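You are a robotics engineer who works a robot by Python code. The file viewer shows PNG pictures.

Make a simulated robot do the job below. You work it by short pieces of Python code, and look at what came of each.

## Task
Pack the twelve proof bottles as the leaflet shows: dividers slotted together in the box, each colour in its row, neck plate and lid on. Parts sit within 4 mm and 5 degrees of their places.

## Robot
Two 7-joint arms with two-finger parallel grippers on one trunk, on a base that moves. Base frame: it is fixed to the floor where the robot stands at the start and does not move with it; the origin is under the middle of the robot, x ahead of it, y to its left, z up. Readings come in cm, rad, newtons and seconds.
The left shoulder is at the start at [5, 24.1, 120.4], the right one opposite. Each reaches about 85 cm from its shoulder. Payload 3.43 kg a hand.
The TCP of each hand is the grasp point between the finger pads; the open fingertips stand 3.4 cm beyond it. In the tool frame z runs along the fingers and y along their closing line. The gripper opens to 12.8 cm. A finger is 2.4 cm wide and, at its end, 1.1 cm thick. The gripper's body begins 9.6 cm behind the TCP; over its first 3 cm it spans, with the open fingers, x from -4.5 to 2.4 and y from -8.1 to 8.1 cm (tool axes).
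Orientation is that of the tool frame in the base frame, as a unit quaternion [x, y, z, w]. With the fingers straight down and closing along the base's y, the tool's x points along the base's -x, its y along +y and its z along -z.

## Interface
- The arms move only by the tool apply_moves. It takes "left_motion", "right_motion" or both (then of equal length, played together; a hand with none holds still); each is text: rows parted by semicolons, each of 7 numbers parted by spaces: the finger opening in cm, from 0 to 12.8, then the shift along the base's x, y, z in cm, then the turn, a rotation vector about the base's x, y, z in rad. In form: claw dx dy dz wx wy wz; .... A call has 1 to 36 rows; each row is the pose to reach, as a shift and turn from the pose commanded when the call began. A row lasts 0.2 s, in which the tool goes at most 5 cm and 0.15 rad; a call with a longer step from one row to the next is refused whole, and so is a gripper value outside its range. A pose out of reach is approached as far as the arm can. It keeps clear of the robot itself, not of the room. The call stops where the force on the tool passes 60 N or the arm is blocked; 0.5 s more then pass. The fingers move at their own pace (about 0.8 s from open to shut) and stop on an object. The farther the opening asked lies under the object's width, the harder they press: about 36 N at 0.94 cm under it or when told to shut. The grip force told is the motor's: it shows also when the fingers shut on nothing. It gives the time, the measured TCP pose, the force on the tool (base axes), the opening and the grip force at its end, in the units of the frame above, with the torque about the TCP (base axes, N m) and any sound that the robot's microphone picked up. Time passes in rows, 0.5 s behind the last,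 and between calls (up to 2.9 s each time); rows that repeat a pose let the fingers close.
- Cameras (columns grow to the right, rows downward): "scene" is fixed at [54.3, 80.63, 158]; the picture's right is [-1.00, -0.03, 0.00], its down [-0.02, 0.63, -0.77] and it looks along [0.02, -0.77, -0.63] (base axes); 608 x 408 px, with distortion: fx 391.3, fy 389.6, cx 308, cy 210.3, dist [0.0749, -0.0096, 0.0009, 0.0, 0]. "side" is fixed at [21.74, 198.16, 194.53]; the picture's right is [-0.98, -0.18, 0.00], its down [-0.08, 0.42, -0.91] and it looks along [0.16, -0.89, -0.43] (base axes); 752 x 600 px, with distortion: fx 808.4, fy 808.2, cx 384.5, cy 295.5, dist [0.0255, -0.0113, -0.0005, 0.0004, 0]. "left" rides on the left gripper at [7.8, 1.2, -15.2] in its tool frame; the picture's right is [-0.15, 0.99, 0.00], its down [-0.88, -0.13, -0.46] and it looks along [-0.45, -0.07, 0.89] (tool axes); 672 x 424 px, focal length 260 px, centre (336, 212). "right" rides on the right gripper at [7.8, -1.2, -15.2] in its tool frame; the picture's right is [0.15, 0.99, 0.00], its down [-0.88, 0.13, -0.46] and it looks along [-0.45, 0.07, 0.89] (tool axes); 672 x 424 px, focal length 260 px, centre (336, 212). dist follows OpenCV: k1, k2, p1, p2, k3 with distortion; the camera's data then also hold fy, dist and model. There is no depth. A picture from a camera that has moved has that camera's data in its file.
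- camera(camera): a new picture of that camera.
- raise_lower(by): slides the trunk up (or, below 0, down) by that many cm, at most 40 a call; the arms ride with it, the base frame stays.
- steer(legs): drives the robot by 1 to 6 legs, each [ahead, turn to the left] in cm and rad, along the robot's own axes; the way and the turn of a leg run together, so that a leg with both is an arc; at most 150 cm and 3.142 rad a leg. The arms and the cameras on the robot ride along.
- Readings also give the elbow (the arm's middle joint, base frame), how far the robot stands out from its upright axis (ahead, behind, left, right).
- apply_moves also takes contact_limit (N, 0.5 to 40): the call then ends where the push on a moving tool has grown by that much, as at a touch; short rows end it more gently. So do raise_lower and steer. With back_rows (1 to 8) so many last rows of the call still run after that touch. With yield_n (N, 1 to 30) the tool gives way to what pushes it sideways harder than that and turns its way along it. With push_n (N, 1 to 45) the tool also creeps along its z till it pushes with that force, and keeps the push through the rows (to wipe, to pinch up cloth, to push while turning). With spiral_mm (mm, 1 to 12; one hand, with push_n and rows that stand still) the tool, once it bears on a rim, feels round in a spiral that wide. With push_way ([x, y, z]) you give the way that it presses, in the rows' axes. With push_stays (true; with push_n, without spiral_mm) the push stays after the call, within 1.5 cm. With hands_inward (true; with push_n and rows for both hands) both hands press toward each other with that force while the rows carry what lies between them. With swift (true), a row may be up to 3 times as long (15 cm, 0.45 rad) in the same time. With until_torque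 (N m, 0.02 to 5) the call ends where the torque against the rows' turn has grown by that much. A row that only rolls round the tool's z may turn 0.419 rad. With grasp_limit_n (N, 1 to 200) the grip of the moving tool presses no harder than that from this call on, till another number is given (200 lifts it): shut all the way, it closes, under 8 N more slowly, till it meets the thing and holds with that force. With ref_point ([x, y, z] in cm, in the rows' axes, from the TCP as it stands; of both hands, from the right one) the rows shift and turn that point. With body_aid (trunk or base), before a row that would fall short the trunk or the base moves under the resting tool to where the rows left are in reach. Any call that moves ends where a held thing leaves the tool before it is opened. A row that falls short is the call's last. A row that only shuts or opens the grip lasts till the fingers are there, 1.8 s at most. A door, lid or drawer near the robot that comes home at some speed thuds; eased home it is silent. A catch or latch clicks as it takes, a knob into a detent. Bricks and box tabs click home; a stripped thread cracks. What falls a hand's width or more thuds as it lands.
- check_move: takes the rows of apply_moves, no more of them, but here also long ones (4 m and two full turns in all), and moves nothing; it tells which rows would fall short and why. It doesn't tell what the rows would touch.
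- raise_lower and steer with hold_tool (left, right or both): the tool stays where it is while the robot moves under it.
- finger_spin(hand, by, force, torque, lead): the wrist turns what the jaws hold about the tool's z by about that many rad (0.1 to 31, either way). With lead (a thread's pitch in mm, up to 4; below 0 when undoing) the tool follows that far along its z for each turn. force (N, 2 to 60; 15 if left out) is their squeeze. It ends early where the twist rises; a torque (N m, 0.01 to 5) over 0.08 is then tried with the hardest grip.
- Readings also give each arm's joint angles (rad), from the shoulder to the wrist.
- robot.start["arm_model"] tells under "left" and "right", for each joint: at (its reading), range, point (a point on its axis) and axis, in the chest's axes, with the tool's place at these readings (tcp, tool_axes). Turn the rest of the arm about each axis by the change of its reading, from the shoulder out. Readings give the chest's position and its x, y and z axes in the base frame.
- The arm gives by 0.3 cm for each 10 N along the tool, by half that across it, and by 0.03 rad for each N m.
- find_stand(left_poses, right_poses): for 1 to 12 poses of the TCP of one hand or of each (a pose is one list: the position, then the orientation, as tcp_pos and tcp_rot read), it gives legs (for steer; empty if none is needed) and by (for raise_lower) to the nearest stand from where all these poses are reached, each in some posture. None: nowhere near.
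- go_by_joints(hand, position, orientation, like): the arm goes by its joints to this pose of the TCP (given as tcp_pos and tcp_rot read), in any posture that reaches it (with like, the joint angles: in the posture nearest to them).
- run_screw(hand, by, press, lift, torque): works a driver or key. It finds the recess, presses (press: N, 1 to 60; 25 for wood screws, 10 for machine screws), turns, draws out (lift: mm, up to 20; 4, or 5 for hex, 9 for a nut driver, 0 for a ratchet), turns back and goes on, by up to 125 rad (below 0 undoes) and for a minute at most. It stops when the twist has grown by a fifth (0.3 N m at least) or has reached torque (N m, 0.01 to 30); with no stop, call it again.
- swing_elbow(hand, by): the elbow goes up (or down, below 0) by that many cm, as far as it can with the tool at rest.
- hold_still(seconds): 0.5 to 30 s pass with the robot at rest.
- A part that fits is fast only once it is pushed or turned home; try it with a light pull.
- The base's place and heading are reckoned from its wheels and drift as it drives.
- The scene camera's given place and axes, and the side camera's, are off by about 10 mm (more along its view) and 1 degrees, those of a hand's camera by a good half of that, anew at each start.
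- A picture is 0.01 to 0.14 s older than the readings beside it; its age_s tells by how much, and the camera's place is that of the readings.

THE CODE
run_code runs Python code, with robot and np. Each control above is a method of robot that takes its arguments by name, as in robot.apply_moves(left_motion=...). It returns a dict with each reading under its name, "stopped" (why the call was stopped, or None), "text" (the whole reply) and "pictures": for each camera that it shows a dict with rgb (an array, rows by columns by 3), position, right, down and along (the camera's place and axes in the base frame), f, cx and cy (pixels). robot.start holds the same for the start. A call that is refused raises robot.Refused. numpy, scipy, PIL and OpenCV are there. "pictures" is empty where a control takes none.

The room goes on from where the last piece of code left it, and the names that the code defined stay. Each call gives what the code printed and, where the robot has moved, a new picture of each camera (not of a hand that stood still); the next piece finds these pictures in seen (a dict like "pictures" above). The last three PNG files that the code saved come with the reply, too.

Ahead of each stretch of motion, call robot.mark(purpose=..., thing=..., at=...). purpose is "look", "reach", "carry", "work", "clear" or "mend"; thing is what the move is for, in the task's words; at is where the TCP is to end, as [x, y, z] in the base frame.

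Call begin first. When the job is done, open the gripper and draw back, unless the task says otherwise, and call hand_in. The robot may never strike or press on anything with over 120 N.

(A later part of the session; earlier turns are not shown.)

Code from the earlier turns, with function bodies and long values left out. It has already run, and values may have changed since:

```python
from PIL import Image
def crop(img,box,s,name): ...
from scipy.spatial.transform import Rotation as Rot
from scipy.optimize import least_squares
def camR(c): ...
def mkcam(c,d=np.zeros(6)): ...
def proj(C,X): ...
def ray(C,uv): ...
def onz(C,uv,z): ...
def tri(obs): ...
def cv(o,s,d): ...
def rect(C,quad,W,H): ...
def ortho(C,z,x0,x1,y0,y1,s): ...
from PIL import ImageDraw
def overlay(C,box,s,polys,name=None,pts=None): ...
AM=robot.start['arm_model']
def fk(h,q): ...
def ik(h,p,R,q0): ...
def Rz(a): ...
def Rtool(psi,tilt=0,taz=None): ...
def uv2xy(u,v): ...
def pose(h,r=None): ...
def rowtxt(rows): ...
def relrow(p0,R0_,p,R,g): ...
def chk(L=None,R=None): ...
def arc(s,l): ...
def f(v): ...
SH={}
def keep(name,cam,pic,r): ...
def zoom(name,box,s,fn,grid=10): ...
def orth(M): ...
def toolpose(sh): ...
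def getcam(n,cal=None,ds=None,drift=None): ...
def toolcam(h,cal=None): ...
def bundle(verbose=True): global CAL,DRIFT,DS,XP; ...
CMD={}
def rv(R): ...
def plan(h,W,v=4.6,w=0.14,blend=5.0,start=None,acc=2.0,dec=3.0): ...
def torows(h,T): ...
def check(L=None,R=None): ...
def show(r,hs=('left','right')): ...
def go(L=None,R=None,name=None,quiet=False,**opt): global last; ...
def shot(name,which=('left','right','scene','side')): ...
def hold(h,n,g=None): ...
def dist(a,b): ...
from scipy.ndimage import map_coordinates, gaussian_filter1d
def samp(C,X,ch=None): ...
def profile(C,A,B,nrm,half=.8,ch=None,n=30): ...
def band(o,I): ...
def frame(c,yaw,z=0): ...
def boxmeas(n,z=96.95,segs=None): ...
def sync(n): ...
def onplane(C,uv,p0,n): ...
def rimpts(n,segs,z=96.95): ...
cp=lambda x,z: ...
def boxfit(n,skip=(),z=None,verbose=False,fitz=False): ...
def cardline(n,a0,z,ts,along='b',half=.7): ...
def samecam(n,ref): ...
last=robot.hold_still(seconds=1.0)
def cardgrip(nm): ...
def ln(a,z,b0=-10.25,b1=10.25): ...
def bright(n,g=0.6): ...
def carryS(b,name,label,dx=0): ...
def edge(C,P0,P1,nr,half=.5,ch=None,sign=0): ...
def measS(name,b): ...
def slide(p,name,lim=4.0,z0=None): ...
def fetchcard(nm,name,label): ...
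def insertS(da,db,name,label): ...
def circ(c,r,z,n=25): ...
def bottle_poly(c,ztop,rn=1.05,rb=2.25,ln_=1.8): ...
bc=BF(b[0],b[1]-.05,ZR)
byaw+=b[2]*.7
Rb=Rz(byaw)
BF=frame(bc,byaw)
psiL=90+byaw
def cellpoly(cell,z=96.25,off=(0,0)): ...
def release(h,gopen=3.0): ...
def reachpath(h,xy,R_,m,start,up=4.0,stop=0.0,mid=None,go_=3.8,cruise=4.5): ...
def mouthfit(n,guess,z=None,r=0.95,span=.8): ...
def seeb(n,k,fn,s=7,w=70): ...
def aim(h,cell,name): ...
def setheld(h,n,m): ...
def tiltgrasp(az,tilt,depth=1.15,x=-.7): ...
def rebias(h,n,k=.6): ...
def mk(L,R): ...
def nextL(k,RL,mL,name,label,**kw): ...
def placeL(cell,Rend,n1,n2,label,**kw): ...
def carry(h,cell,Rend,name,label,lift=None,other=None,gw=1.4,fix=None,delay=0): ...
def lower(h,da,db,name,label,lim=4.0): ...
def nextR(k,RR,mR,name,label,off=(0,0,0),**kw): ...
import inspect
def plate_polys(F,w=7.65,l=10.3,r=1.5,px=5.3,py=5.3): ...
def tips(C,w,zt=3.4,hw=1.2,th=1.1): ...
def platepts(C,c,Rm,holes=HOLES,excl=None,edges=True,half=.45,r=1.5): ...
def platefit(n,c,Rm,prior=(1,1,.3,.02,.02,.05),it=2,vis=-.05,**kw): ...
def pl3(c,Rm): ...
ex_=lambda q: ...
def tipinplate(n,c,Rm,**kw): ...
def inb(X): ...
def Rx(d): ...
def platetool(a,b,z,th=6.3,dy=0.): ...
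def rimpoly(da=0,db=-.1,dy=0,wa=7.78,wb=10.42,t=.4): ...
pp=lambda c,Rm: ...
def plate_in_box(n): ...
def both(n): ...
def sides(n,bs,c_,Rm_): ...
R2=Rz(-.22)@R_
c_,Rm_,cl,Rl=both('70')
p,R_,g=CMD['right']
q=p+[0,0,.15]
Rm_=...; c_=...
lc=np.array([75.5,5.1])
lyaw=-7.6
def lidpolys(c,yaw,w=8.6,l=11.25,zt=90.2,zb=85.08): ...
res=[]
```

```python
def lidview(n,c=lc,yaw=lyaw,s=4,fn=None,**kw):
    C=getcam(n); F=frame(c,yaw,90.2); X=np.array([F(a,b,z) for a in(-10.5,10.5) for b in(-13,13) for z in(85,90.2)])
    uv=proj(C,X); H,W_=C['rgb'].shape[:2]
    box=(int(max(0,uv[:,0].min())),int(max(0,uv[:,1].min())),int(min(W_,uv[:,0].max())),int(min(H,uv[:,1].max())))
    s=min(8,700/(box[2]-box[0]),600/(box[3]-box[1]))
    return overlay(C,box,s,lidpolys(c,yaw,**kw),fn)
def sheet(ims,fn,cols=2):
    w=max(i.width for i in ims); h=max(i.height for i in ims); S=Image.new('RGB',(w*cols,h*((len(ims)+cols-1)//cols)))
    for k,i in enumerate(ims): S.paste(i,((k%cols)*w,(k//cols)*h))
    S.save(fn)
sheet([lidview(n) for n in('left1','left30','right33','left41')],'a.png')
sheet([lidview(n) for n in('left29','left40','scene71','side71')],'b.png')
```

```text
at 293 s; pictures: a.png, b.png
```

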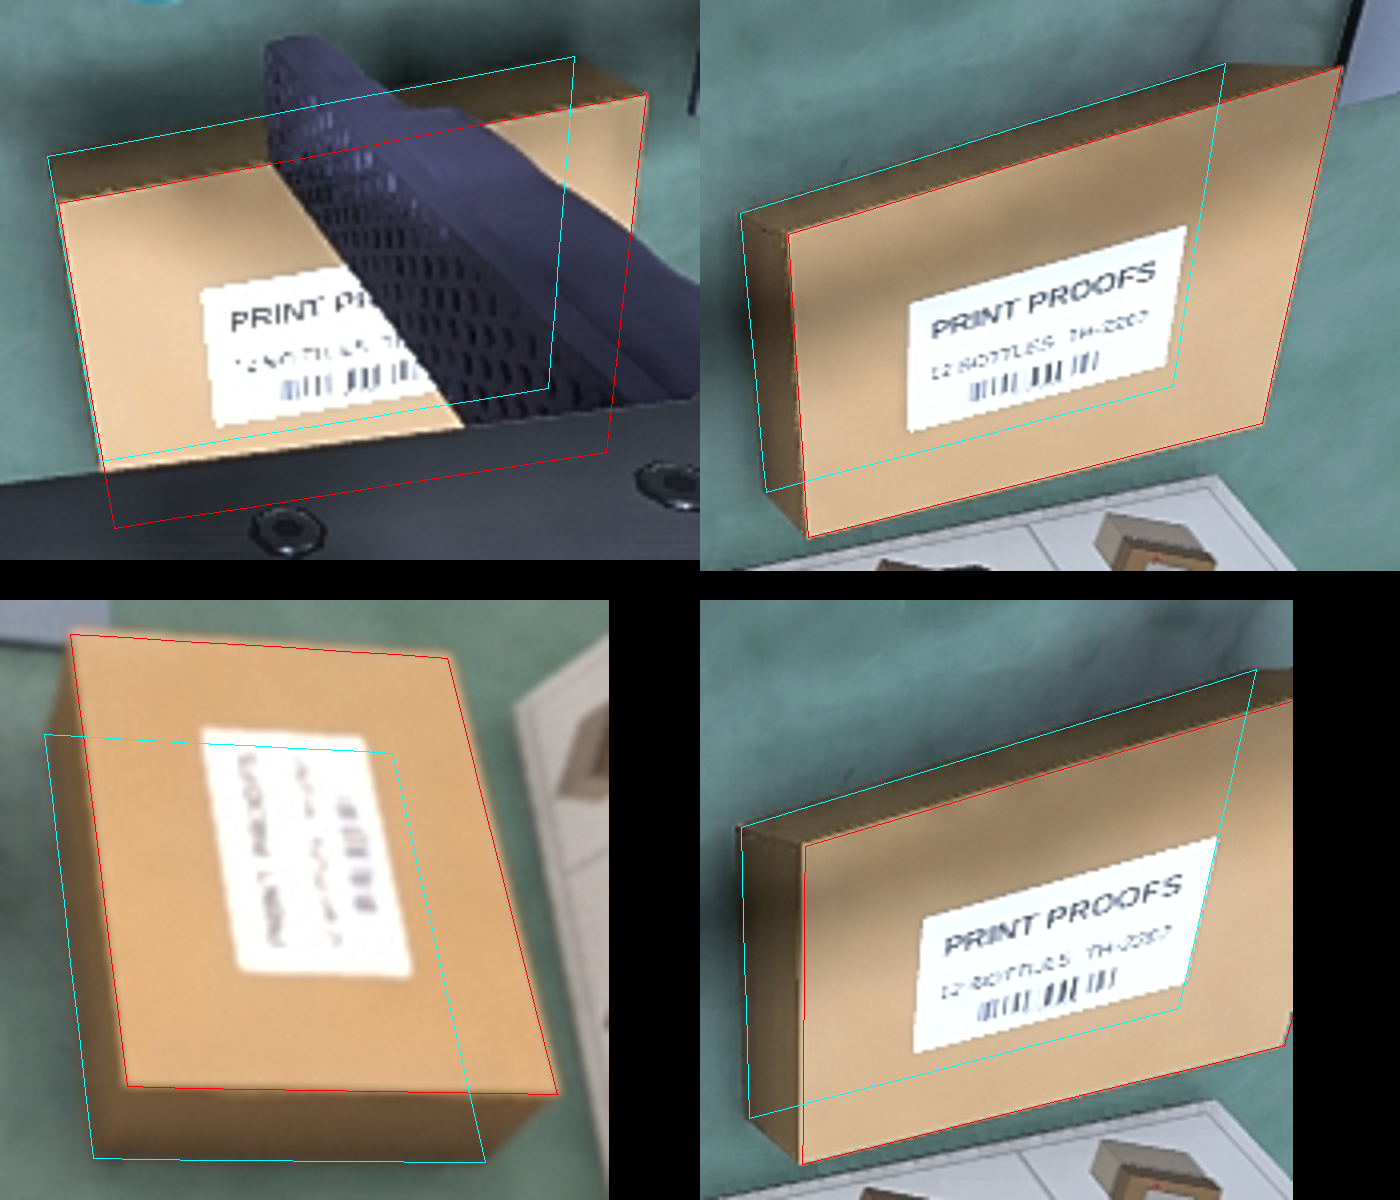

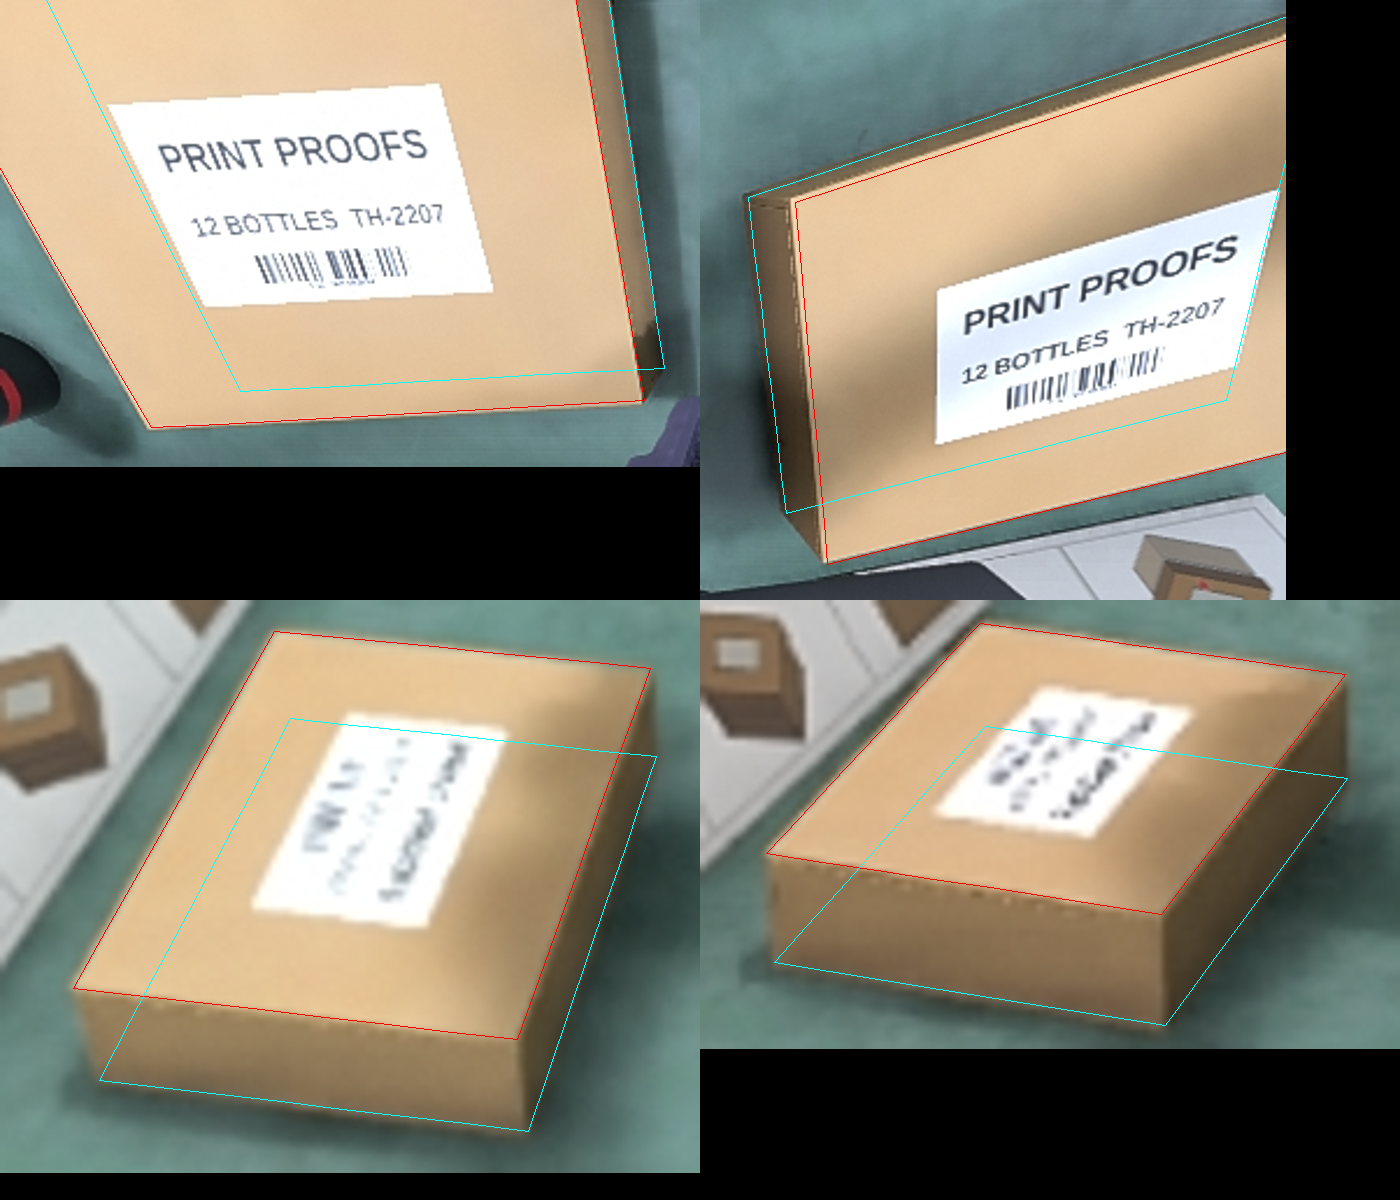

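```python
def lidedges(n,c,Rm,w,l,h,half=.5,bottom=True,minc=14,mask=None):
    """Rm,c: lid top centre frame. returns (kind,sign,z,uv)"""
    C=getcam(n); cam=Rm.T@(C['p']-c); out=[]; H,W_=C['rgb'].shape[:2]
    for kind,ax,ext,hw in(('a',0,l,w),('b',1,w,l)):
        for s in(-1,1):
            for z in((0,-h) if bottom else (0,)):
                facing=s*cam[ax]>hw+2
                if z<0 and not facing: continue
                for t in np.arange(-ext+1.2,ext-1.1,1.2):
                    q=np.zeros(3); q[ax]=s*hw; q[1-ax]=t; q[2]=z; nr=np.zeros(3); nr[ax]=s; tg=np.zeros(3); tg[1-ax]=1
                    o=np.arange(-half,half+1e-9,.01); Q=c+(q+nr*o[None,:,None]+tg*np.linspace(-.5,.5,9)[:,None,None])@Rm.T
                    if ((Q.reshape(-1,3)-C['p'])@C['R'])[:,2].min()<3: continue
                    uv=proj(C,Q.reshape(-1,3))
                    if uv.min()<2 or uv[:,0].max()>W_-2 or uv[:,1].max()>H-2: continue
                    rgb=np.array([samp(C,Q,ch).mean(0) for ch in np.eye(3)])
                    ins=rgb[:,:15].mean(1)
                    if not(ins[0]>ins[1]+4 and ins[1]>ins[2]+3): continue
                    outs=rgb[:,-15:].mean(1)
                    if outs[2]>outs[1]+6: continue   # finger / gripper
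                    I=rgb[0] if z==0 else (rgb[0]-rgb[1])*3
                    g=gaussian_filter1d(I,4,order=1); k=np.argmin(g)
                    if k<6 or k>len(o)-7 or I[:15].mean()-I[-15:].mean()<minc: continue
                    out.append((kind,s,z<0,proj(C,c+Rm@(q+nr*o[k]))[0],facing))
    return out
def lidfit0(names,c,yaw,w,l,zt,it=2):
    v=np.array([c[0],c[1],yaw,w,l,zt])
    for _ in range(it):
        obs=[]
        for n in names:
            C=getcam(n); E=lidedges(n,np.r_[v[:2],v[5]],Rz(v[2]),v[3],v[4],v[5]-85.08)
            if E: obs.append((n,C,E,ray(C,np.array([e[3] for e in E]))))
        def res(x):
            r=[]
            for i,(n,C,E,Dd) in enumerate(obs):
                d=x[6+3*i:9+3*i]; Rm=Rz(x[2]); o=Rm.T@(C['p']+d-np.r_[x[:2],0]); dd=Dd@Rm
                for e,u in zip(E,dd):
                    z=85.08 if e[2] else x[5]; X=o+u*(z-o[2])/u[2]; ax=0 if e[0]=='a' else 1
                    r.append((e[1]*X[ax]-x[3+ax])/(.06*np.linalg.norm(X-o)/40))
            return np.r_[r,x[6:]/.06]
        s=least_squares(res,np.r_[v,np.zeros(3*len(obs))],loss='cauchy'); v=s.x[:6]
    for i,(n,C,E,_) in enumerate(obs): print(n,len(E),s.x[6+3*i:9+3*i])
    return v
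v=lidfit0(['left29','left30','left38','left40','left41','left43','left1','right33','right34','left27'],lc,lyaw,8.65,11.3,90.2,it=3); print(v)
v2=lidfit0(['left29','left30','left40','left41'],lc,lyaw,8.65,11.3,90.2,it=3); print(v2)
```

```text
left29 44 [-0.17 -0.16  0.07]
left30 88 [-0.04 -0.03 -0.04]
left38 75 [0.05 0.05 0.01]
left40 66 [0.03 0.01 0.16]
left41 69 [0.03 0.04 0.06]
left43 31 [0.01 0.02 0.  ]
left1 36 [-0.03 -0.12 -0.03]
right33 90 [ 0.01 -0.03 -0.19]
right34 70 [-0.06 -0.    0.09]
left27 71 [0.   0.02 0.  ]
[75.38  4.92 -7.8   8.64 11.26 90.37]
left29 44 [-0.23 -0.25  0.03]
left30 88 [-0.03 -0.02 -0.1 ]
left40 66 [0.02 0.01 0.11]
left41 70 [0.02 0.05 0.02]
[75.33  4.87 -7.78  8.62 11.23 90.39]
at 293 s; pictures: none, as the robot has not moved
```

```python
lc=np.array([75.42,4.97]); lyaw=-7.8; LW,LL,LH=8.64,11.26,5.25
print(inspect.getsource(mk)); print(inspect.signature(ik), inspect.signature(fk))
LEAN=30; GO=7.6
def lidhands(c,yaw,zb,gap=0.,lean=LEAN,zc=2.55):
    """hand poses for the lid with its bottom edge at zb"""
    F=frame(c,yaw,0); t=np.radians(lean); db=LL+gap+1.2*np.cos(t)+3.4*np.sin(t); z=zb+zc-1.2*np.sin(t)+3.4*np.cos(t)
    return (F(0,db,z),Rtool(90+yaw,lean,270+yaw),GO),(F(0,-db,z),Rtool(90+yaw,lean,90+yaw),GO)
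seq=[lidhands(lc,lyaw,97,2.5),lidhands(lc,lyaw,85.08,.8),lidhands(lc,lyaw,85.08,0),lidhands(lc,lyaw,93)]
for f in(.25,.5,.75,1): seq.append(lidhands(lc+(np.array(bc[:2])-lc)*f,lyaw+(byaw-lyaw)*f,100.5))
seq.append(lidhands(bc,byaw,93.0)); seq.append(lidhands(bc,byaw,93.0,3)); seq.append(lidhands(bc,byaw,103.0,8))
for s in seq: print(np.round(s[0][0],1),np.round(s[1][0],1))
print(check([s[0] for s in seq],[s[1] for s in seq]))
```

```text
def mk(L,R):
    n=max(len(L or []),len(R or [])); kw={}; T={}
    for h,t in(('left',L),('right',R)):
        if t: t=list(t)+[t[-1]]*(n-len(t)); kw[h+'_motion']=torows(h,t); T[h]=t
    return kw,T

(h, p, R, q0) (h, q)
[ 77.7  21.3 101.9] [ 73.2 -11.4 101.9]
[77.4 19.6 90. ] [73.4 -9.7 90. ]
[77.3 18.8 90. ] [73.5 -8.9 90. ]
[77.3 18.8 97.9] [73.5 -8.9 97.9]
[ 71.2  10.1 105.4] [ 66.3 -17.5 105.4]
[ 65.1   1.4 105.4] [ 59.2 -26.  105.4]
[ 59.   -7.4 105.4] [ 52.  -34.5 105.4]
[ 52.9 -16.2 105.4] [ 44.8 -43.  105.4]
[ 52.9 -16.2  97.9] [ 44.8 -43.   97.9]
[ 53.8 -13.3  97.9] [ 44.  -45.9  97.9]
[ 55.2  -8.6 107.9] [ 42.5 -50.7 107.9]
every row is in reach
at 293 s; pictures: scene, side
```

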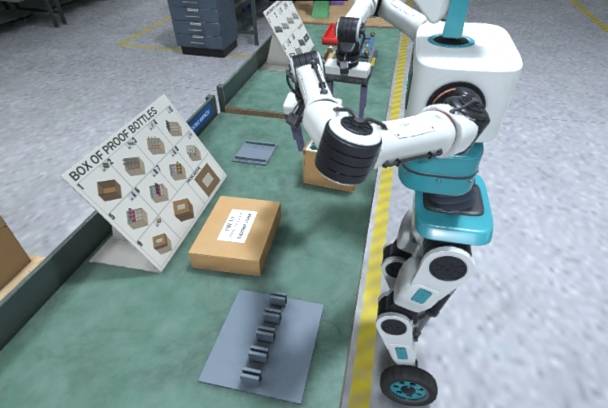

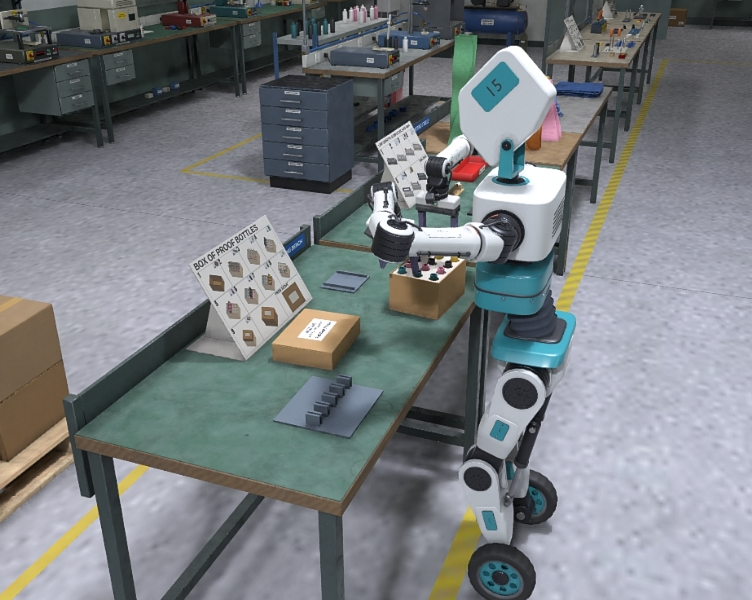

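```python
for h in('left','right'): print(h,[j['range'] for j in robot.start['arm_model'][h]['joints']] if 'joints' in robot.start['arm_model'][h] else robot.start['arm_model'][h].keys())
ch=np.array(last['chest position']) if 'chest position' in last else None
print([k for k in last.keys()])
for s in seq:
    o=[]
    for h,x,sh in(('left',s[0],np.array([27.9,8.4,121.2])),('right',s[1],np.array([19.1,-39.05,121.2]))):
        w=x[0]-23.6*x[1][:,2]; o.append(round(float(np.linalg.norm(w-sh)),1))
    print(o)
seq2=[(s[0],(s[1][0],s[1][1]@Rz(180),GO)) for s in seq]
for sg in(1,-1):
    mid=(CMD['right'][0]+[5,5,6],CMD['right'][1]@Rz(90*sg),GO)
    print(sg,check([seq2[0][0]]+[s[0] for s in seq2],[mid]+[s[1] for s in seq2]))
```

```text
left dict_keys(['at', 'range', 'point', 'axis', 'slides', 'tcp', 'tool_axes'])
right dict_keys(['at', 'range', 'point', 'axis', 'slides', 'tcp', 'tool_axes'])
['stopped', 'text', 'time', 'left_tcp_pos', 'left_tcp_rot', 'left_ft_force', 'left_moment', 'left_gripper_width', 'left_grasp_force', 'left_joint angles', 'left_elbow', 'right_tcp_pos', 'right_tcp_rot', 'right_ft_force', 'right_moment', 'right_gripper_width', 'right_grasp_force', 'right_joint angles', 'right_elbow', "right joints allow a turn about the tool's z of", 'trunk travel left (down, up)', 'robot x, y, heading', 'stands out', 'chest position', 'chest axes', 'pictures']
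[57.0, 54.9]
[57.1, 56.6]
[56.7, 57.0]
[55.7, 56.0]
[47.5, 46.5]
[40.3, 37.9]
[34.7, 31.1]
[31.7, 27.4]
[31.5, 27.2]
[31.2, 28.2]
[32.1, 31.2]
1 every row is in reach
-1 right hand would fall short: row 2, 3, 4, 5, 6, 7, 8, 9, 10, 11, 12 (row 2: joint 7 at its end (1 is at the shoulder); short by 7.9 cm and 0.489 rad; another posture of the arm reaches the last pose; with body_aid the robot looks for a place from which the rows are in reach)
at 293 s; pictures: scene, side
```

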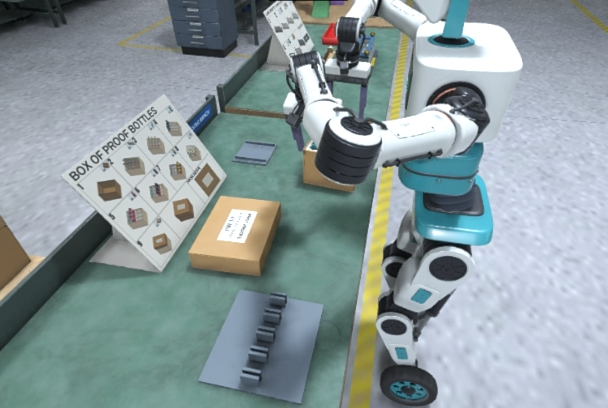

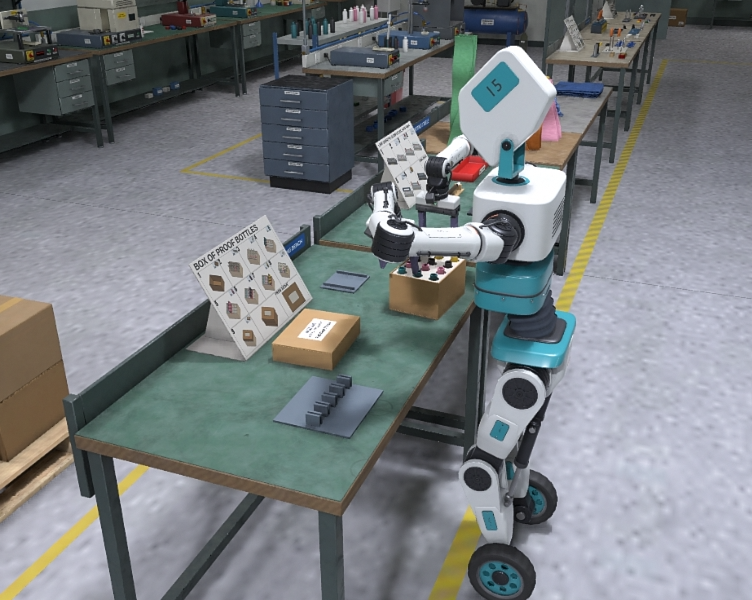

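```python
print(AM['right']['range'])
mid=(CMD['right'][0]+[5,5,6],CMD['right'][1]@Rz(90),GO)
for ex in(10,20,30):
    sq=[(s[1][0],s[1][1]@Rz(ex),GO) for s in seq2]
    print(ex,check([seq2[0][0]]+[s[0] for s in seq2],[mid]+sq)[:250])
q=np.array(last['right_joint angles']); prev=CMD['right']
for x in [mid]+[s[1] for s in seq2]:
    for r in plan('right',[x],start=prev)[::2]+[x]: q,e=ik('right',r[0],r[1],q)
    prev=x; print(np.round(x[0],0),np.round(q,2),round(e,2))
```

```text
[[-1.15192, 2.96706], [-0.40143, 2.56563], [-2.56563, 2.56563], [0.03491, 2.51327], [-2.86234, 2.86234], [-2.00713, 2.00713], [-3.00197, 3.00197]]
10 every row is in reach
20 every row is in reach
30 every row is in reach
[ 52. -32. 109.] [ 2.92  0.04 -1.55  0.13 -2.03  1.54 -0.07] 69.06
[ 73. -11. 102.] [ 2.63  0.07 -0.8   0.13 -1.56  1.18  2.46] 63.39
[ 73. -10.  90.] [ 2.59  0.06 -0.83  0.13 -1.54  1.28  2.42] 54.99
[74. -9. 90.] [ 2.59  0.05 -0.82  0.13 -1.55  1.28  2.43] 55.03
[74. -9. 98.] [ 2.61  0.05 -0.77  0.13 -1.58  1.21  2.46] 60.61
[ 66. -17. 105.] [ 2.69  0.12 -0.74  0.13 -1.62  1.24  2.49] 63.65
[ 59. -26. 105.] [ 2.76  0.19 -0.7   0.13 -1.69  1.33  2.49] 62.15
[ 52. -35. 105.] [ 2.82  0.26 -0.66  0.13 -1.77  1.42  2.48] 61.52
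[ 45. -43. 105.] [ 2.9   0.33 -0.61  0.13 -1.89  1.5   2.46] 61.74
[ 45. -43.  98.] [ 2.89  0.34 -0.64  0.13 -1.9   1.62  2.42] 56.21
[ 44. -46.  98.] [ 2.9   0.36 -0.64  0.13 -1.92  1.63  2.38] 56.79
[ 43. -51. 108.] [ 2.92  0.37 -0.44  0.13 -2.12  1.5   2.39] 65.16
at 293 s; pictures: scene, side
```

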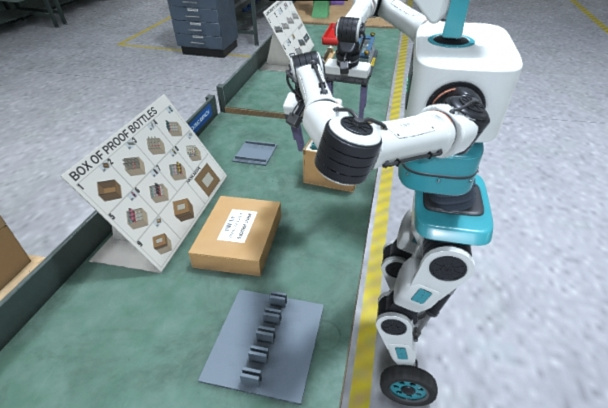

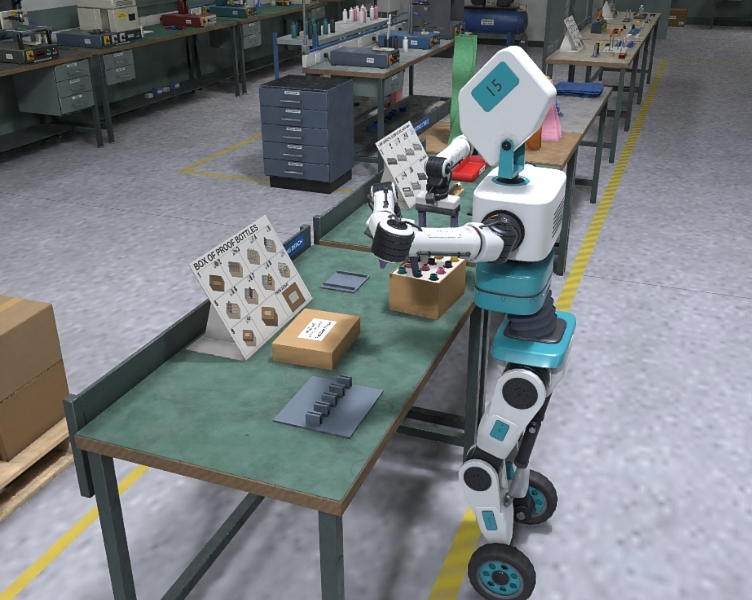

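```python
def lidhands(c,yaw,zb,gap=0.,lean=LEAN,zc=2.55):
    F=frame(c,yaw,0); t=np.radians(lean); db=LL+gap+1.2*np.cos(t)+3.4*np.sin(t); z=zb+zc-1.2*np.sin(t)+3.4*np.cos(t)
    return (F(0,db,z),Rtool(90+yaw,lean),GO),(F(0,-db,z),Rtool(-90+yaw,lean),GO)
hi=lidhands(lc,lyaw,92.5,2.2); lo=lidhands(lc,lyaw,85.08,.9)
pR,RR,_=CMD['right']; pL,RL,_=CMD['left']
WR=[(pR+[1.5,1,3.0],Rtool(58,4,psiL+180),None,3.),(np.array([58.,-27,107]),Rtool(-15,10,70),None,3.5),(hi[1][0]+[-1.,-1.5,1],Rtool(-85,27,82),GO,3.5),(lo[1][0],lo[1][1],GO,2.2)]
TR=plan('right',WR,blend=4)
for vm in np.arange(3.5,1,-.05):
    TL=plan('left',[(np.array([66.,9,105]),None,None,vm),(hi[0][0]+[-.5,.3,1],hi[0][1],GO,vm),(lo[0][0],lo[0][1],GO,min(vm,2.2))],blend=4)
    if len(TL)>=len(TR)-1: break
print(len(TR),len(TL),vm)
for i,r in enumerate(TR):
    l=TL[min(i,len(TL)-1)]; print(np.round(l[0],1),np.round(r[0],1),round(float(np.linalg.norm(l[0]-r[0])),1),round(np.degrees(np.arctan2(r[1][1,0],r[1][0,0]))))
print(check(TL,TR))
```

```text
27 26 2.050000000000005
[ 55.4  -8.6 107. ] [ 46.9 -36.6 103.8] 29.4 71
[ 56.1  -7.3 106.8] [ 47.5 -36.2 104.9] 30.2 65
[ 57.1  -5.7 106.6] [ 48.4 -35.6 106.1] 31.1 57
[ 58.2  -4.  106.4] [ 49.3 -34.8 106.5] 32.0 50
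[ 59.2  -2.3 106.3] [ 50.4 -33.8 106.5] 32.7 42
[ 60.2  -0.6 106.1] [ 51.4 -32.9 106.6] 33.5 34
[ 61.2   1.1 105.9] [ 52.5 -32.  106.7] 34.2 26
[ 62.2   2.8 105.7] [ 53.5 -31.  106.7] 34.9 19
[ 63.2   4.4 105.5] [ 54.5 -30.1 106.8] 35.6 11
[ 64.3   6.1 105.3] [ 55.6 -29.2 106.8] 36.4 3
[ 65.3   7.8 105. ] [ 56.6 -28.2 106.8] 37.1 -5
[ 66.5   9.3 104.6] [ 57.6 -27.3 106.6] 37.7 -13
[ 67.6  10.8 104. ] [ 59.  -25.9 106.2] 37.8 -20
[ 68.9  12.2 103.3] [ 60.6 -24.4 105.4] 37.5 -27
[ 70.1  13.5 102.6] [ 62.2 -22.8 104.5] 37.2 -34
[ 71.3  14.9 101.8] [ 63.7 -21.2 103.5] 36.9 -42
[ 72.6  16.3 101.1] [ 65.3 -19.6 102.6] 36.7 -49
[ 73.8  17.6 100.4] [ 66.8 -18.1 101.7] 36.4 -56
[75.  19.  99.6] [ 68.4 -16.5 100.7] 36.1 -64
[76.1 20.1 98.5] [ 69.9 -14.9  99.8] 35.6 -72
[76.9 20.7 96.8] [ 71.2 -13.5  98.6] 34.7 -80
[77.3 20.6 94.8] [ 72.1 -12.4  97. ] 33.5 -85
[77.3 20.3 92.9] [ 72.7 -11.5  95.1] 32.2 -89
[77.4 20.  91.3] [ 73.  -10.8  93. ] 31.1 -92
[77.4 19.8 90.3] [ 73.2 -10.2  91.3] 30.3 -95
[77.4 19.7 90. ] [73.4 -9.9 90.3] 29.9 -97
[77.4 19.7 90. ] [73.4 -9.8 90. ] 29.8 -98
every row is in reach
at 293 s; pictures: scene, side
```

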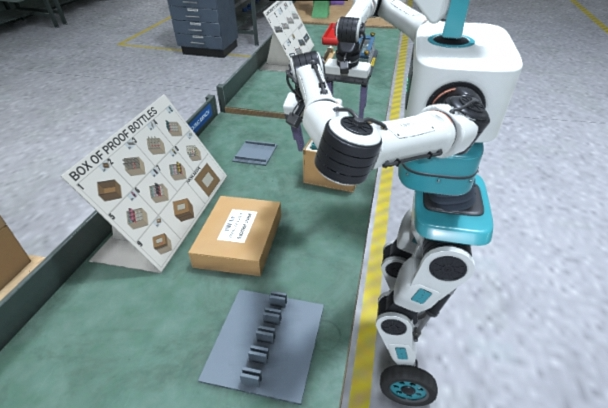

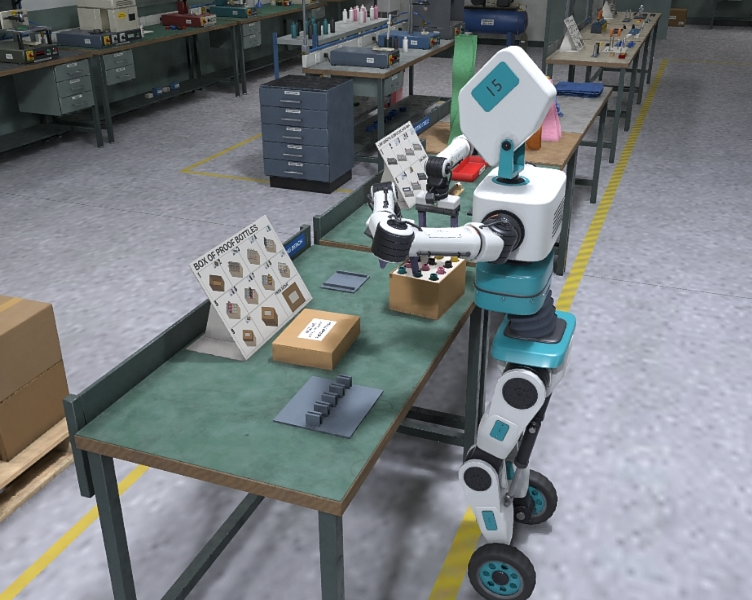

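```python
def fingerpts(p,R,g):
    return np.array([p+R@np.array([x,s*(g/2+y),z]) for x in(-1.2,1.2) for s in(-1,1) for y in(0,1.1) for z in(3.4,1.5,0,-3)])
def liddist(X,c=lc,yaw=lyaw,zb=85.08):
    q=(X-np.r_[c,zb+LH/2])@Rz(yaw); d=np.abs(q)-[LW,LL,LH/2]
    return np.linalg.norm(np.maximum(d,0),axis=1).min()
mL=min(liddist(fingerpts(*r)) for r in TL); mR=min(liddist(fingerpts(*r)) for r in TR); print(mL,mR)
assert min(mL,mR)>.8
robot.mark(purpose='reach',thing='lid',at=[float(x) for x in lo[1][0]])
go(TL,TR,name='72')
sheet([overlay(getcam(n),(170,60,500,290),3,lidpolys(lc,lyaw,LW,LL,85.08+LH)+tips(getcam(n),7.6)) for n in('left72','right72')],'a.png',1)
```

```text
0.9000000000000004 0.8999999999999986
t 298.5 stopped: None
  left [77.54 19.82 89.96] err [ 0.1   0.09 -0.01] [0.18 0.08 0.3 ] F [-0.6, 1.1, -0.4] M [-0.02, -0.02, -0.02] w 7.67 0.1 q [1.422, 1.011, -1.745, 0.855, 2.239, -1.389, -1.81]
  right [73.3  -9.84 90.  ] err [-0.1  -0.05  0.03] [ 0.06 -0.09 -0.03] F [-0.2, 0.9, -0.1] M [-0.04, -0.02, 0.03] w 7.56 0.2 q [1.477, -0.059, -1.826, 0.916, -1.105, 0.916, 2.323]
  | left joints allow a turn about the tool's z of: [1.222, -4.887]
  | right joints allow a turn about the tool's z of: [0.698, -5.236]
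at 299 s; pictures: scene, right, left, side, a.png
```

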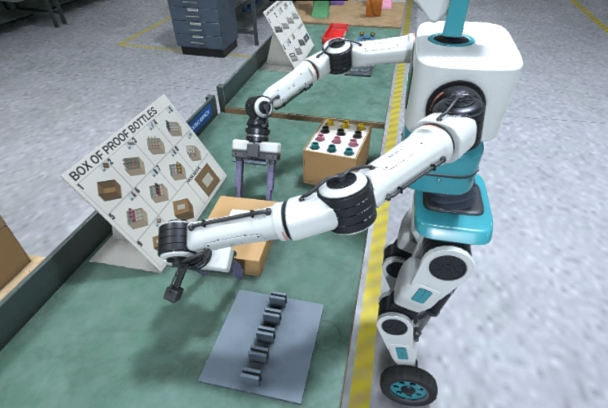

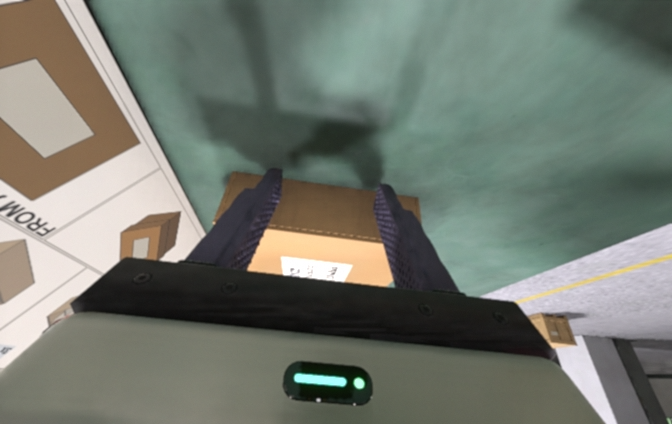

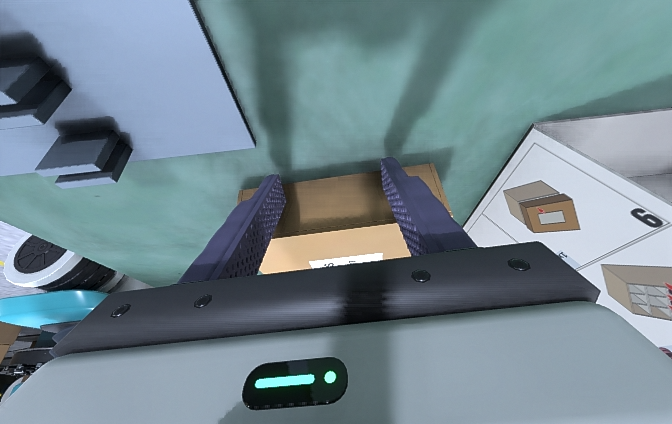

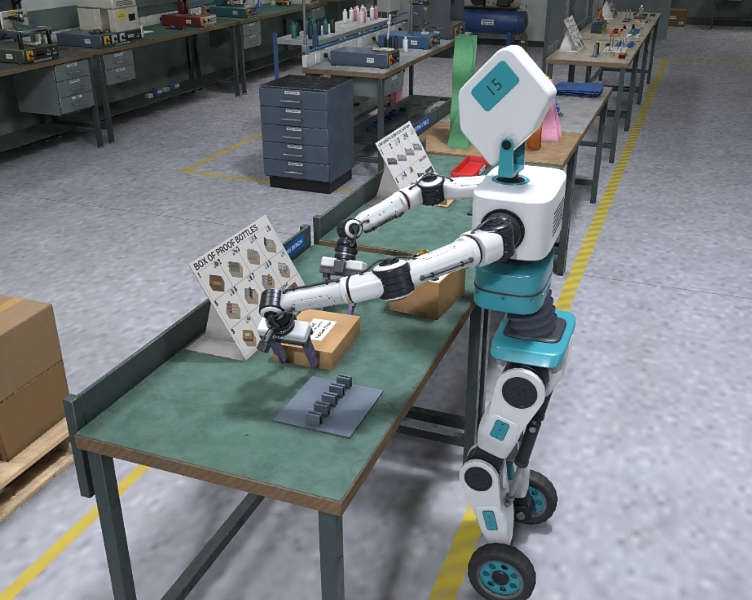

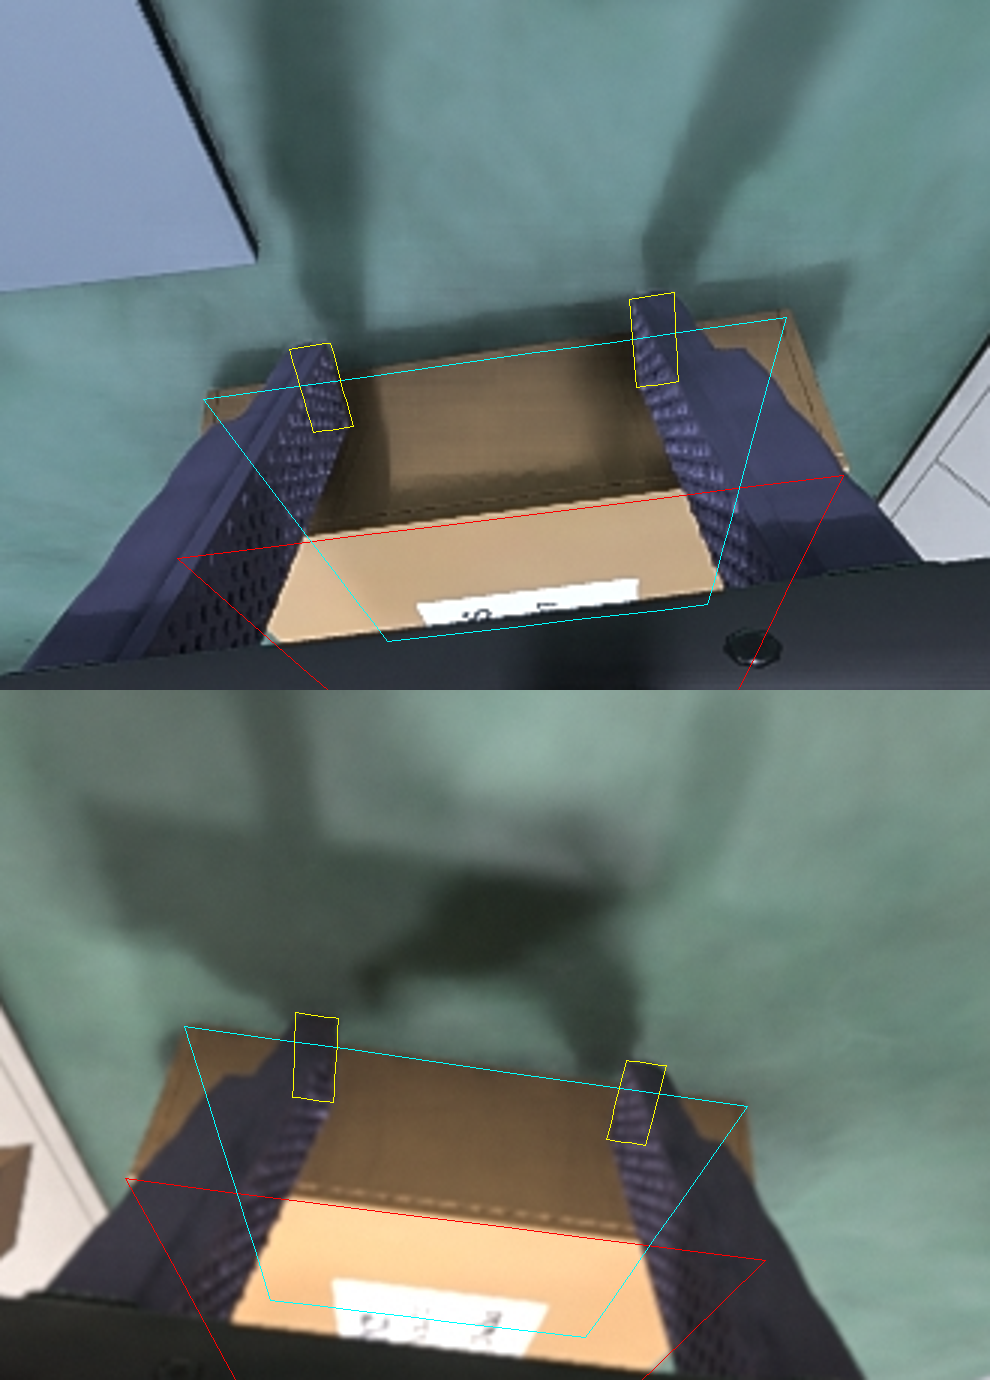

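```python
def up(n,box,s,gam=.6):
    a=SH[n]['pic']['rgb'].astype(float)/255; im=Image.fromarray((a**gam*255).astype(np.uint8)).crop(box); return im.resize((int(im.width*s),int(im.height*s)),Image.BICUBIC)
sheet([up('left72',(225,150,465,260),6),up('right72',(205,160,445,270),6)],'a.png',1)
```

```text
at 299 s; pictures: a.png
```

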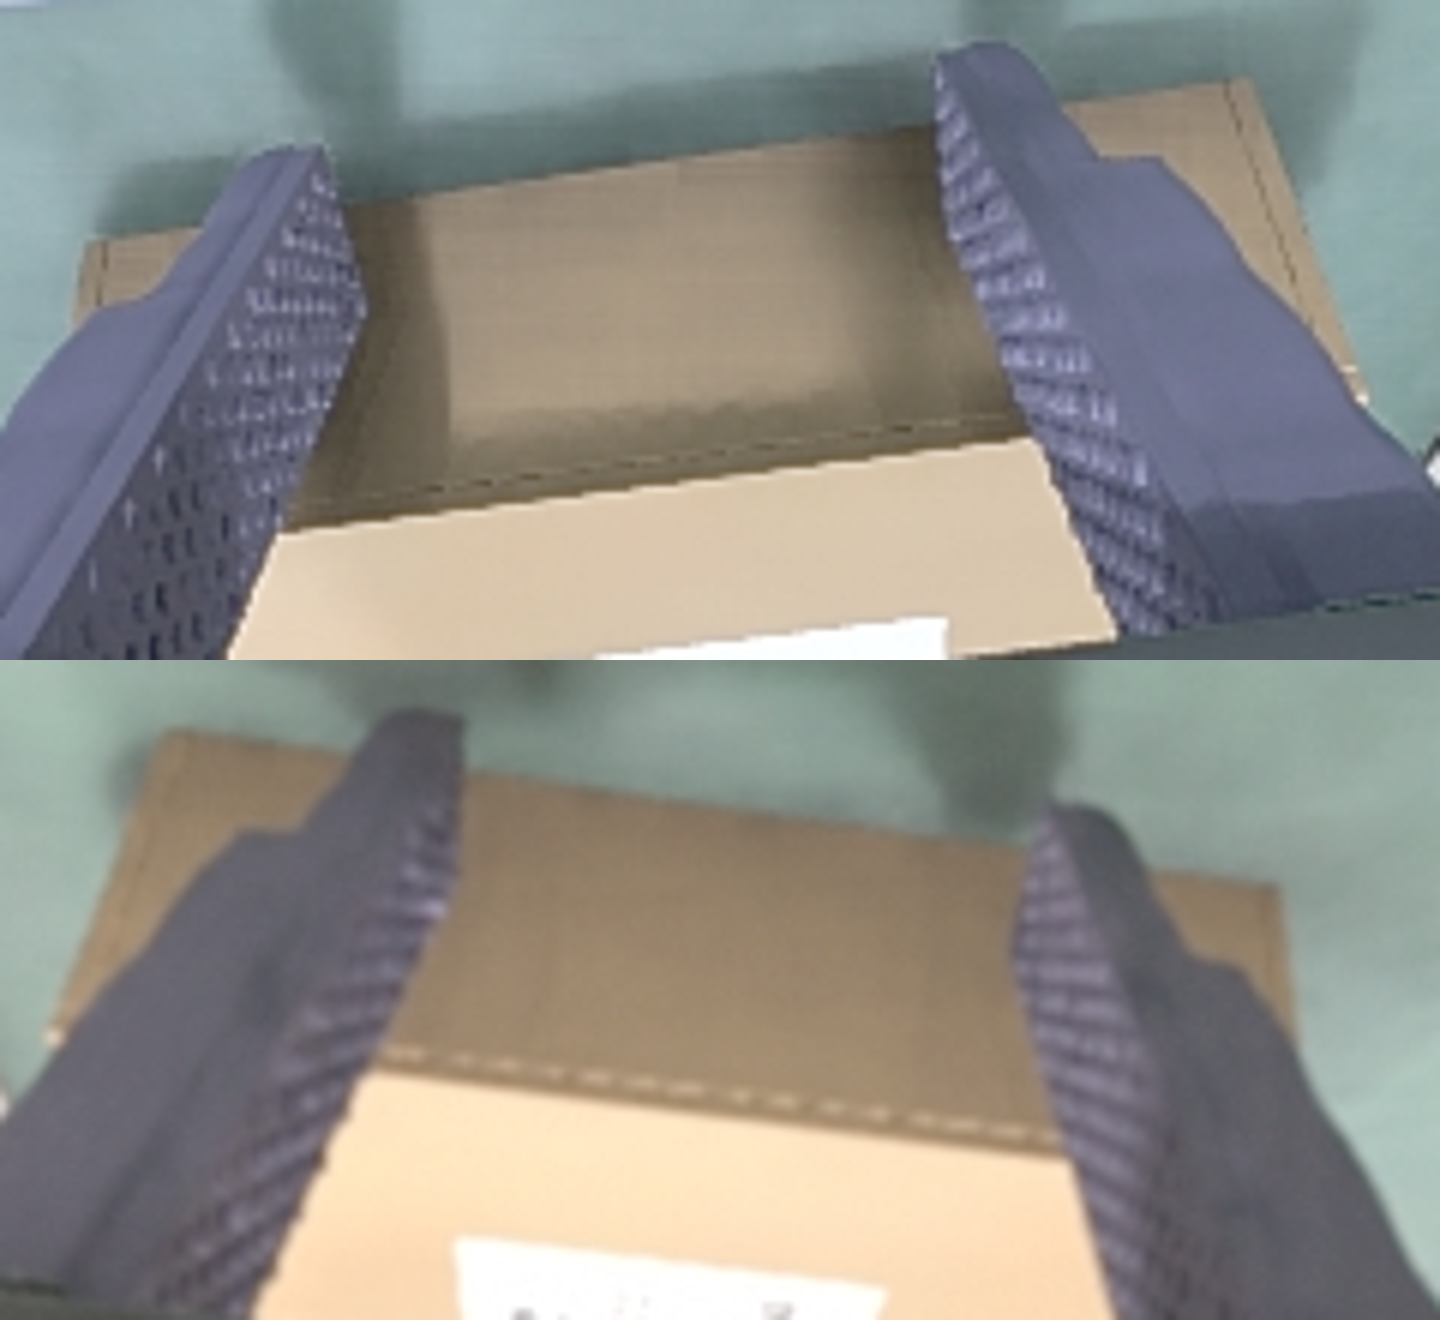

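```python
from scipy.ndimage import binary_dilation, gaussian_filter
def polymask(polys,grow):
    im=Image.new('L',(672,424),0); d=ImageDraw.Draw(im)
    for pl in polys: d.polygon([tuple(p) for p in pl],fill=255)
    return binary_dilation(np.array(im)>0,iterations=grow)
def zl(pts,x0,y0,dy=0): return [(x0+x/6,y0+(y-dy)/6) for x,y in pts]
GM={'left':polymask([zl([(322,145),(255,155),(200,230),(160,290),(80,322),(0,420),(-300,800),(150,800),(228,660),(368,300)],225,150),
                     zl([(935,50),(1000,40),(1050,80),(1095,155),(1165,160),(1290,315),(1365,400),(1440,465),(1600,660),(1120,660),(950,240)],225,150),
                     [(0,300),(200,278),(385,259),(545,241),(672,241),(672,424),(0,424)]],2),
    'right':polymask([zl([(465,715),(390,708),(300,830),(238,830),(130,975),(0,1100),(-150,1320),(250,1320),(460,880)],205,160,660),
                     zl([(1050,803),(1110,815),(1190,955),(1245,968),(1300,1060),(1440,1300),(1500,1400),(1130,1400),(1012,960)],205,160,660),
                     [(0,258),(128,258),(205,266),(520,302),(672,302),(672,424),(0,424)]],2)}
def segobs(C,h,A,B,ch,inside,sign,half=3.5,step=5,minc=6,mask=True):
    """edge points along the projected segment A-B; 'inside' is a 3D point on the inner side; sign=+1: channel is higher inside"""
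    if min(((np.array([A,B])-C['p'])@C['R'])[:,2])<2: return []
    a,b,i_=proj(C,np.array([A,B,inside])); L=np.linalg.norm(b-a); t=(b-a)/L; n=np.array([-t[1],t[0]])
    if n@(i_-a)<0: n=-n
    img=C['rgb'].astype(float)@np.array(ch,float); o=np.arange(-half,half+1e-9,.1); out=[]
    for s in np.arange(4,L-3.9,step):
        Q=a+t*(s+np.linspace(-2,2,5))[:,None,None]+n*o[None,:,None]
        if Q.min()<2 or Q[...,0].max()>img.shape[1]-2 or Q[...,1].max()>img.shape[0]-2: continue
        if mask and h in GM and GM[h][Q[...,1].astype(int),Q[...,0].astype(int)].any(): continue
        I=map_coordinates(img,[Q[...,1]-.5,Q[...,0]-.5],order=3,mode='nearest').mean(0); g=gaussian_filter1d(I,5,order=1)*10
        g=np.abs(g) if sign==0 else g*sign; k=np.argmax(g)
        if k<4 or k>len(o)-5 or g[k]<minc/3: continue
        out.append(a+t*s+n*o[k])
    return out
def linefit(C,h,segs,c,Rm,prior,it=3,half=3.5,extra=None):
    """segs: (A,B,inside,ch,sign,tag) in object axes"""
    c=np.array(c,float); c0,R0_=c.copy(),Rm.copy(); v=np.zeros(6)
    for k in range(it):
        W=lambda q:c+Rm@np.array(q,float)
        obs=[(sg,np.array(segobs(C,h,W(sg[0]),W(sg[1]),sg[3],W(sg[2]),sg[4],half=half if k==0 else 2.5))) for sg in segs]; obs=[o for o in obs if len(o[1])]
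        def res(v,split=False):
            R2=R0_@Rot.from_rotvec(v[3:]).as_matrix(); c2=c0+R0_@v[:3]; r=[]
            for sg,U in obs:
                a,b,i_=proj(C,c2+np.array(sg[:3],float)@R2.T); t=(b-a)/np.linalg.norm(b-a); n=np.array([-t[1],t[0]]); n=n if n@(i_-a)<0 else -n
                r.append((U-a)@n)
            return r if split else np.r_[np.concatenate(r)/.3,v/np.array(prior)]
        v=least_squares(res,v,loss='soft_l1').x; c=c0+R0_@v[:3]; Rm=R0_@Rot.from_rotvec(v[3:]).as_matrix()
    rr=res(v,True)
    return c,Rm,{sg[5]:(len(U),round(float(np.median(r)),2)) for (sg,U),r in zip(obs,rr)},obs
CH=[1,-.6,-.4]
def lidsegs(s,w=None,l=None,H=None,bot=(CH,1)):
    w=w or LW; l=l or LL; H=H or LH; m=(0,s*l,H/2)
    S=[((-w,s*l,0),(w,s*l,0),m,bot[0],bot[1],'bot'),((-w,s*l,H),(w,s*l,H),m,[1,0,0],-1,'top')]
    for k in(-1,1): S.append(((k*w,s*l,0),(k*w,s*l,H),m,CH,1,'v%+d'%k))
    return S
for h,s in(('left',1),('right',-1)):
    C=getcam(h+'72'); c_,Rm_,st,obs=linefit(C,h,lidsegs(s),np.r_[lc+[.1,.15],85.08]+0,Rz(lyaw),(.5,.5,.03,.001,.003,.02))
    e=c_+Rm_@[0,s*LL,0]; print(h,'end',e,np.degrees(rv(Rm_)),st,'tcp in lid',Rm_.T@(C['tp']-c_))
```

```text
left end [77.04 16.5  85.1 ] [ 0.03 -0.05 -7.69] {'bot': (26, 0.05), 'top': (23, 0.07), 'v-1': (1, -2.07), 'v+1': (9, -0.04)} tcp in lid [ 0.09 14.6   4.78]
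right end [73.85 -6.15 84.95] [-0.03 -0.16 -8.07] {'bot': (25, 0.1), 'top': (22, 0.08), 'v-1': (3, -0.38), 'v+1': (10, -0.06)} tcp in lid [ -0.03 -15.01   5.11]
at 299 s; pictures: none, as the robot has not moved
```

```python
pL,RL,_=CMD['left']; pR,RR,_=CMD['right']; eb=Rz(lyaw)[:,1]
robot.mark(purpose='reach',thing='lid',at=[float(x) for x in pR+eb*1.1])
st=[(.25,.4),(.5,.8),(.62,.92),(.74,1.04),(.86,1.16),(.98,1.28),(1.1,1.4),(1.2,1.5)]
go([(pL-eb*a,RL,GO) for a,b in st],[(pR+eb*b,RR,GO) for a,b in st],name='73',contact_limit=6)
print(np.linalg.norm(np.array(last['left_tcp_pos'])-last['right_tcp_pos']), np.linalg.norm(getcam('left73')['tp']-getcam('right73')['tp']))
```

```text
t 300.7 stopped: stopped in row 8 (left hand): the force on the tool changed by as much as was asked; the commanded pose now lies on the row's line, as far along as the tool got
  left [77.45 19.04 90.04] err [0. 0. 0.] [0.51 0.03 0.22] F [-0.3, 1.7, 0.4] M [0.0, -0.04, -0.03] w 7.67 0.1 q [1.426, 1.019, -1.74, 0.897, 2.222, -1.372, -1.778]
  right [73.51 -8.82 90.09] err [0. 0. 0.] [-0.28 -0.17  0.36] F [-0.6, -0.8, 0.6] M [-0.01, -0.01, 0.02] w 7.56 0.1 q [1.47, -0.105, -1.826, 0.864, -1.103, 0.929, 2.318]
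  | left joints allow a turn about the tool's z of: [1.222, -4.887]
  | right joints allow a turn about the tool's z of: [0.698, -5.236]
  | stopped in row 8 (left hand): the force on the tool changed by as much as was asked; the commanded pose now lies on the row's line, as far along as the tool got
28.13726532554292 28.07103653916433
at 301 s; pictures: scene, right, left, side
```

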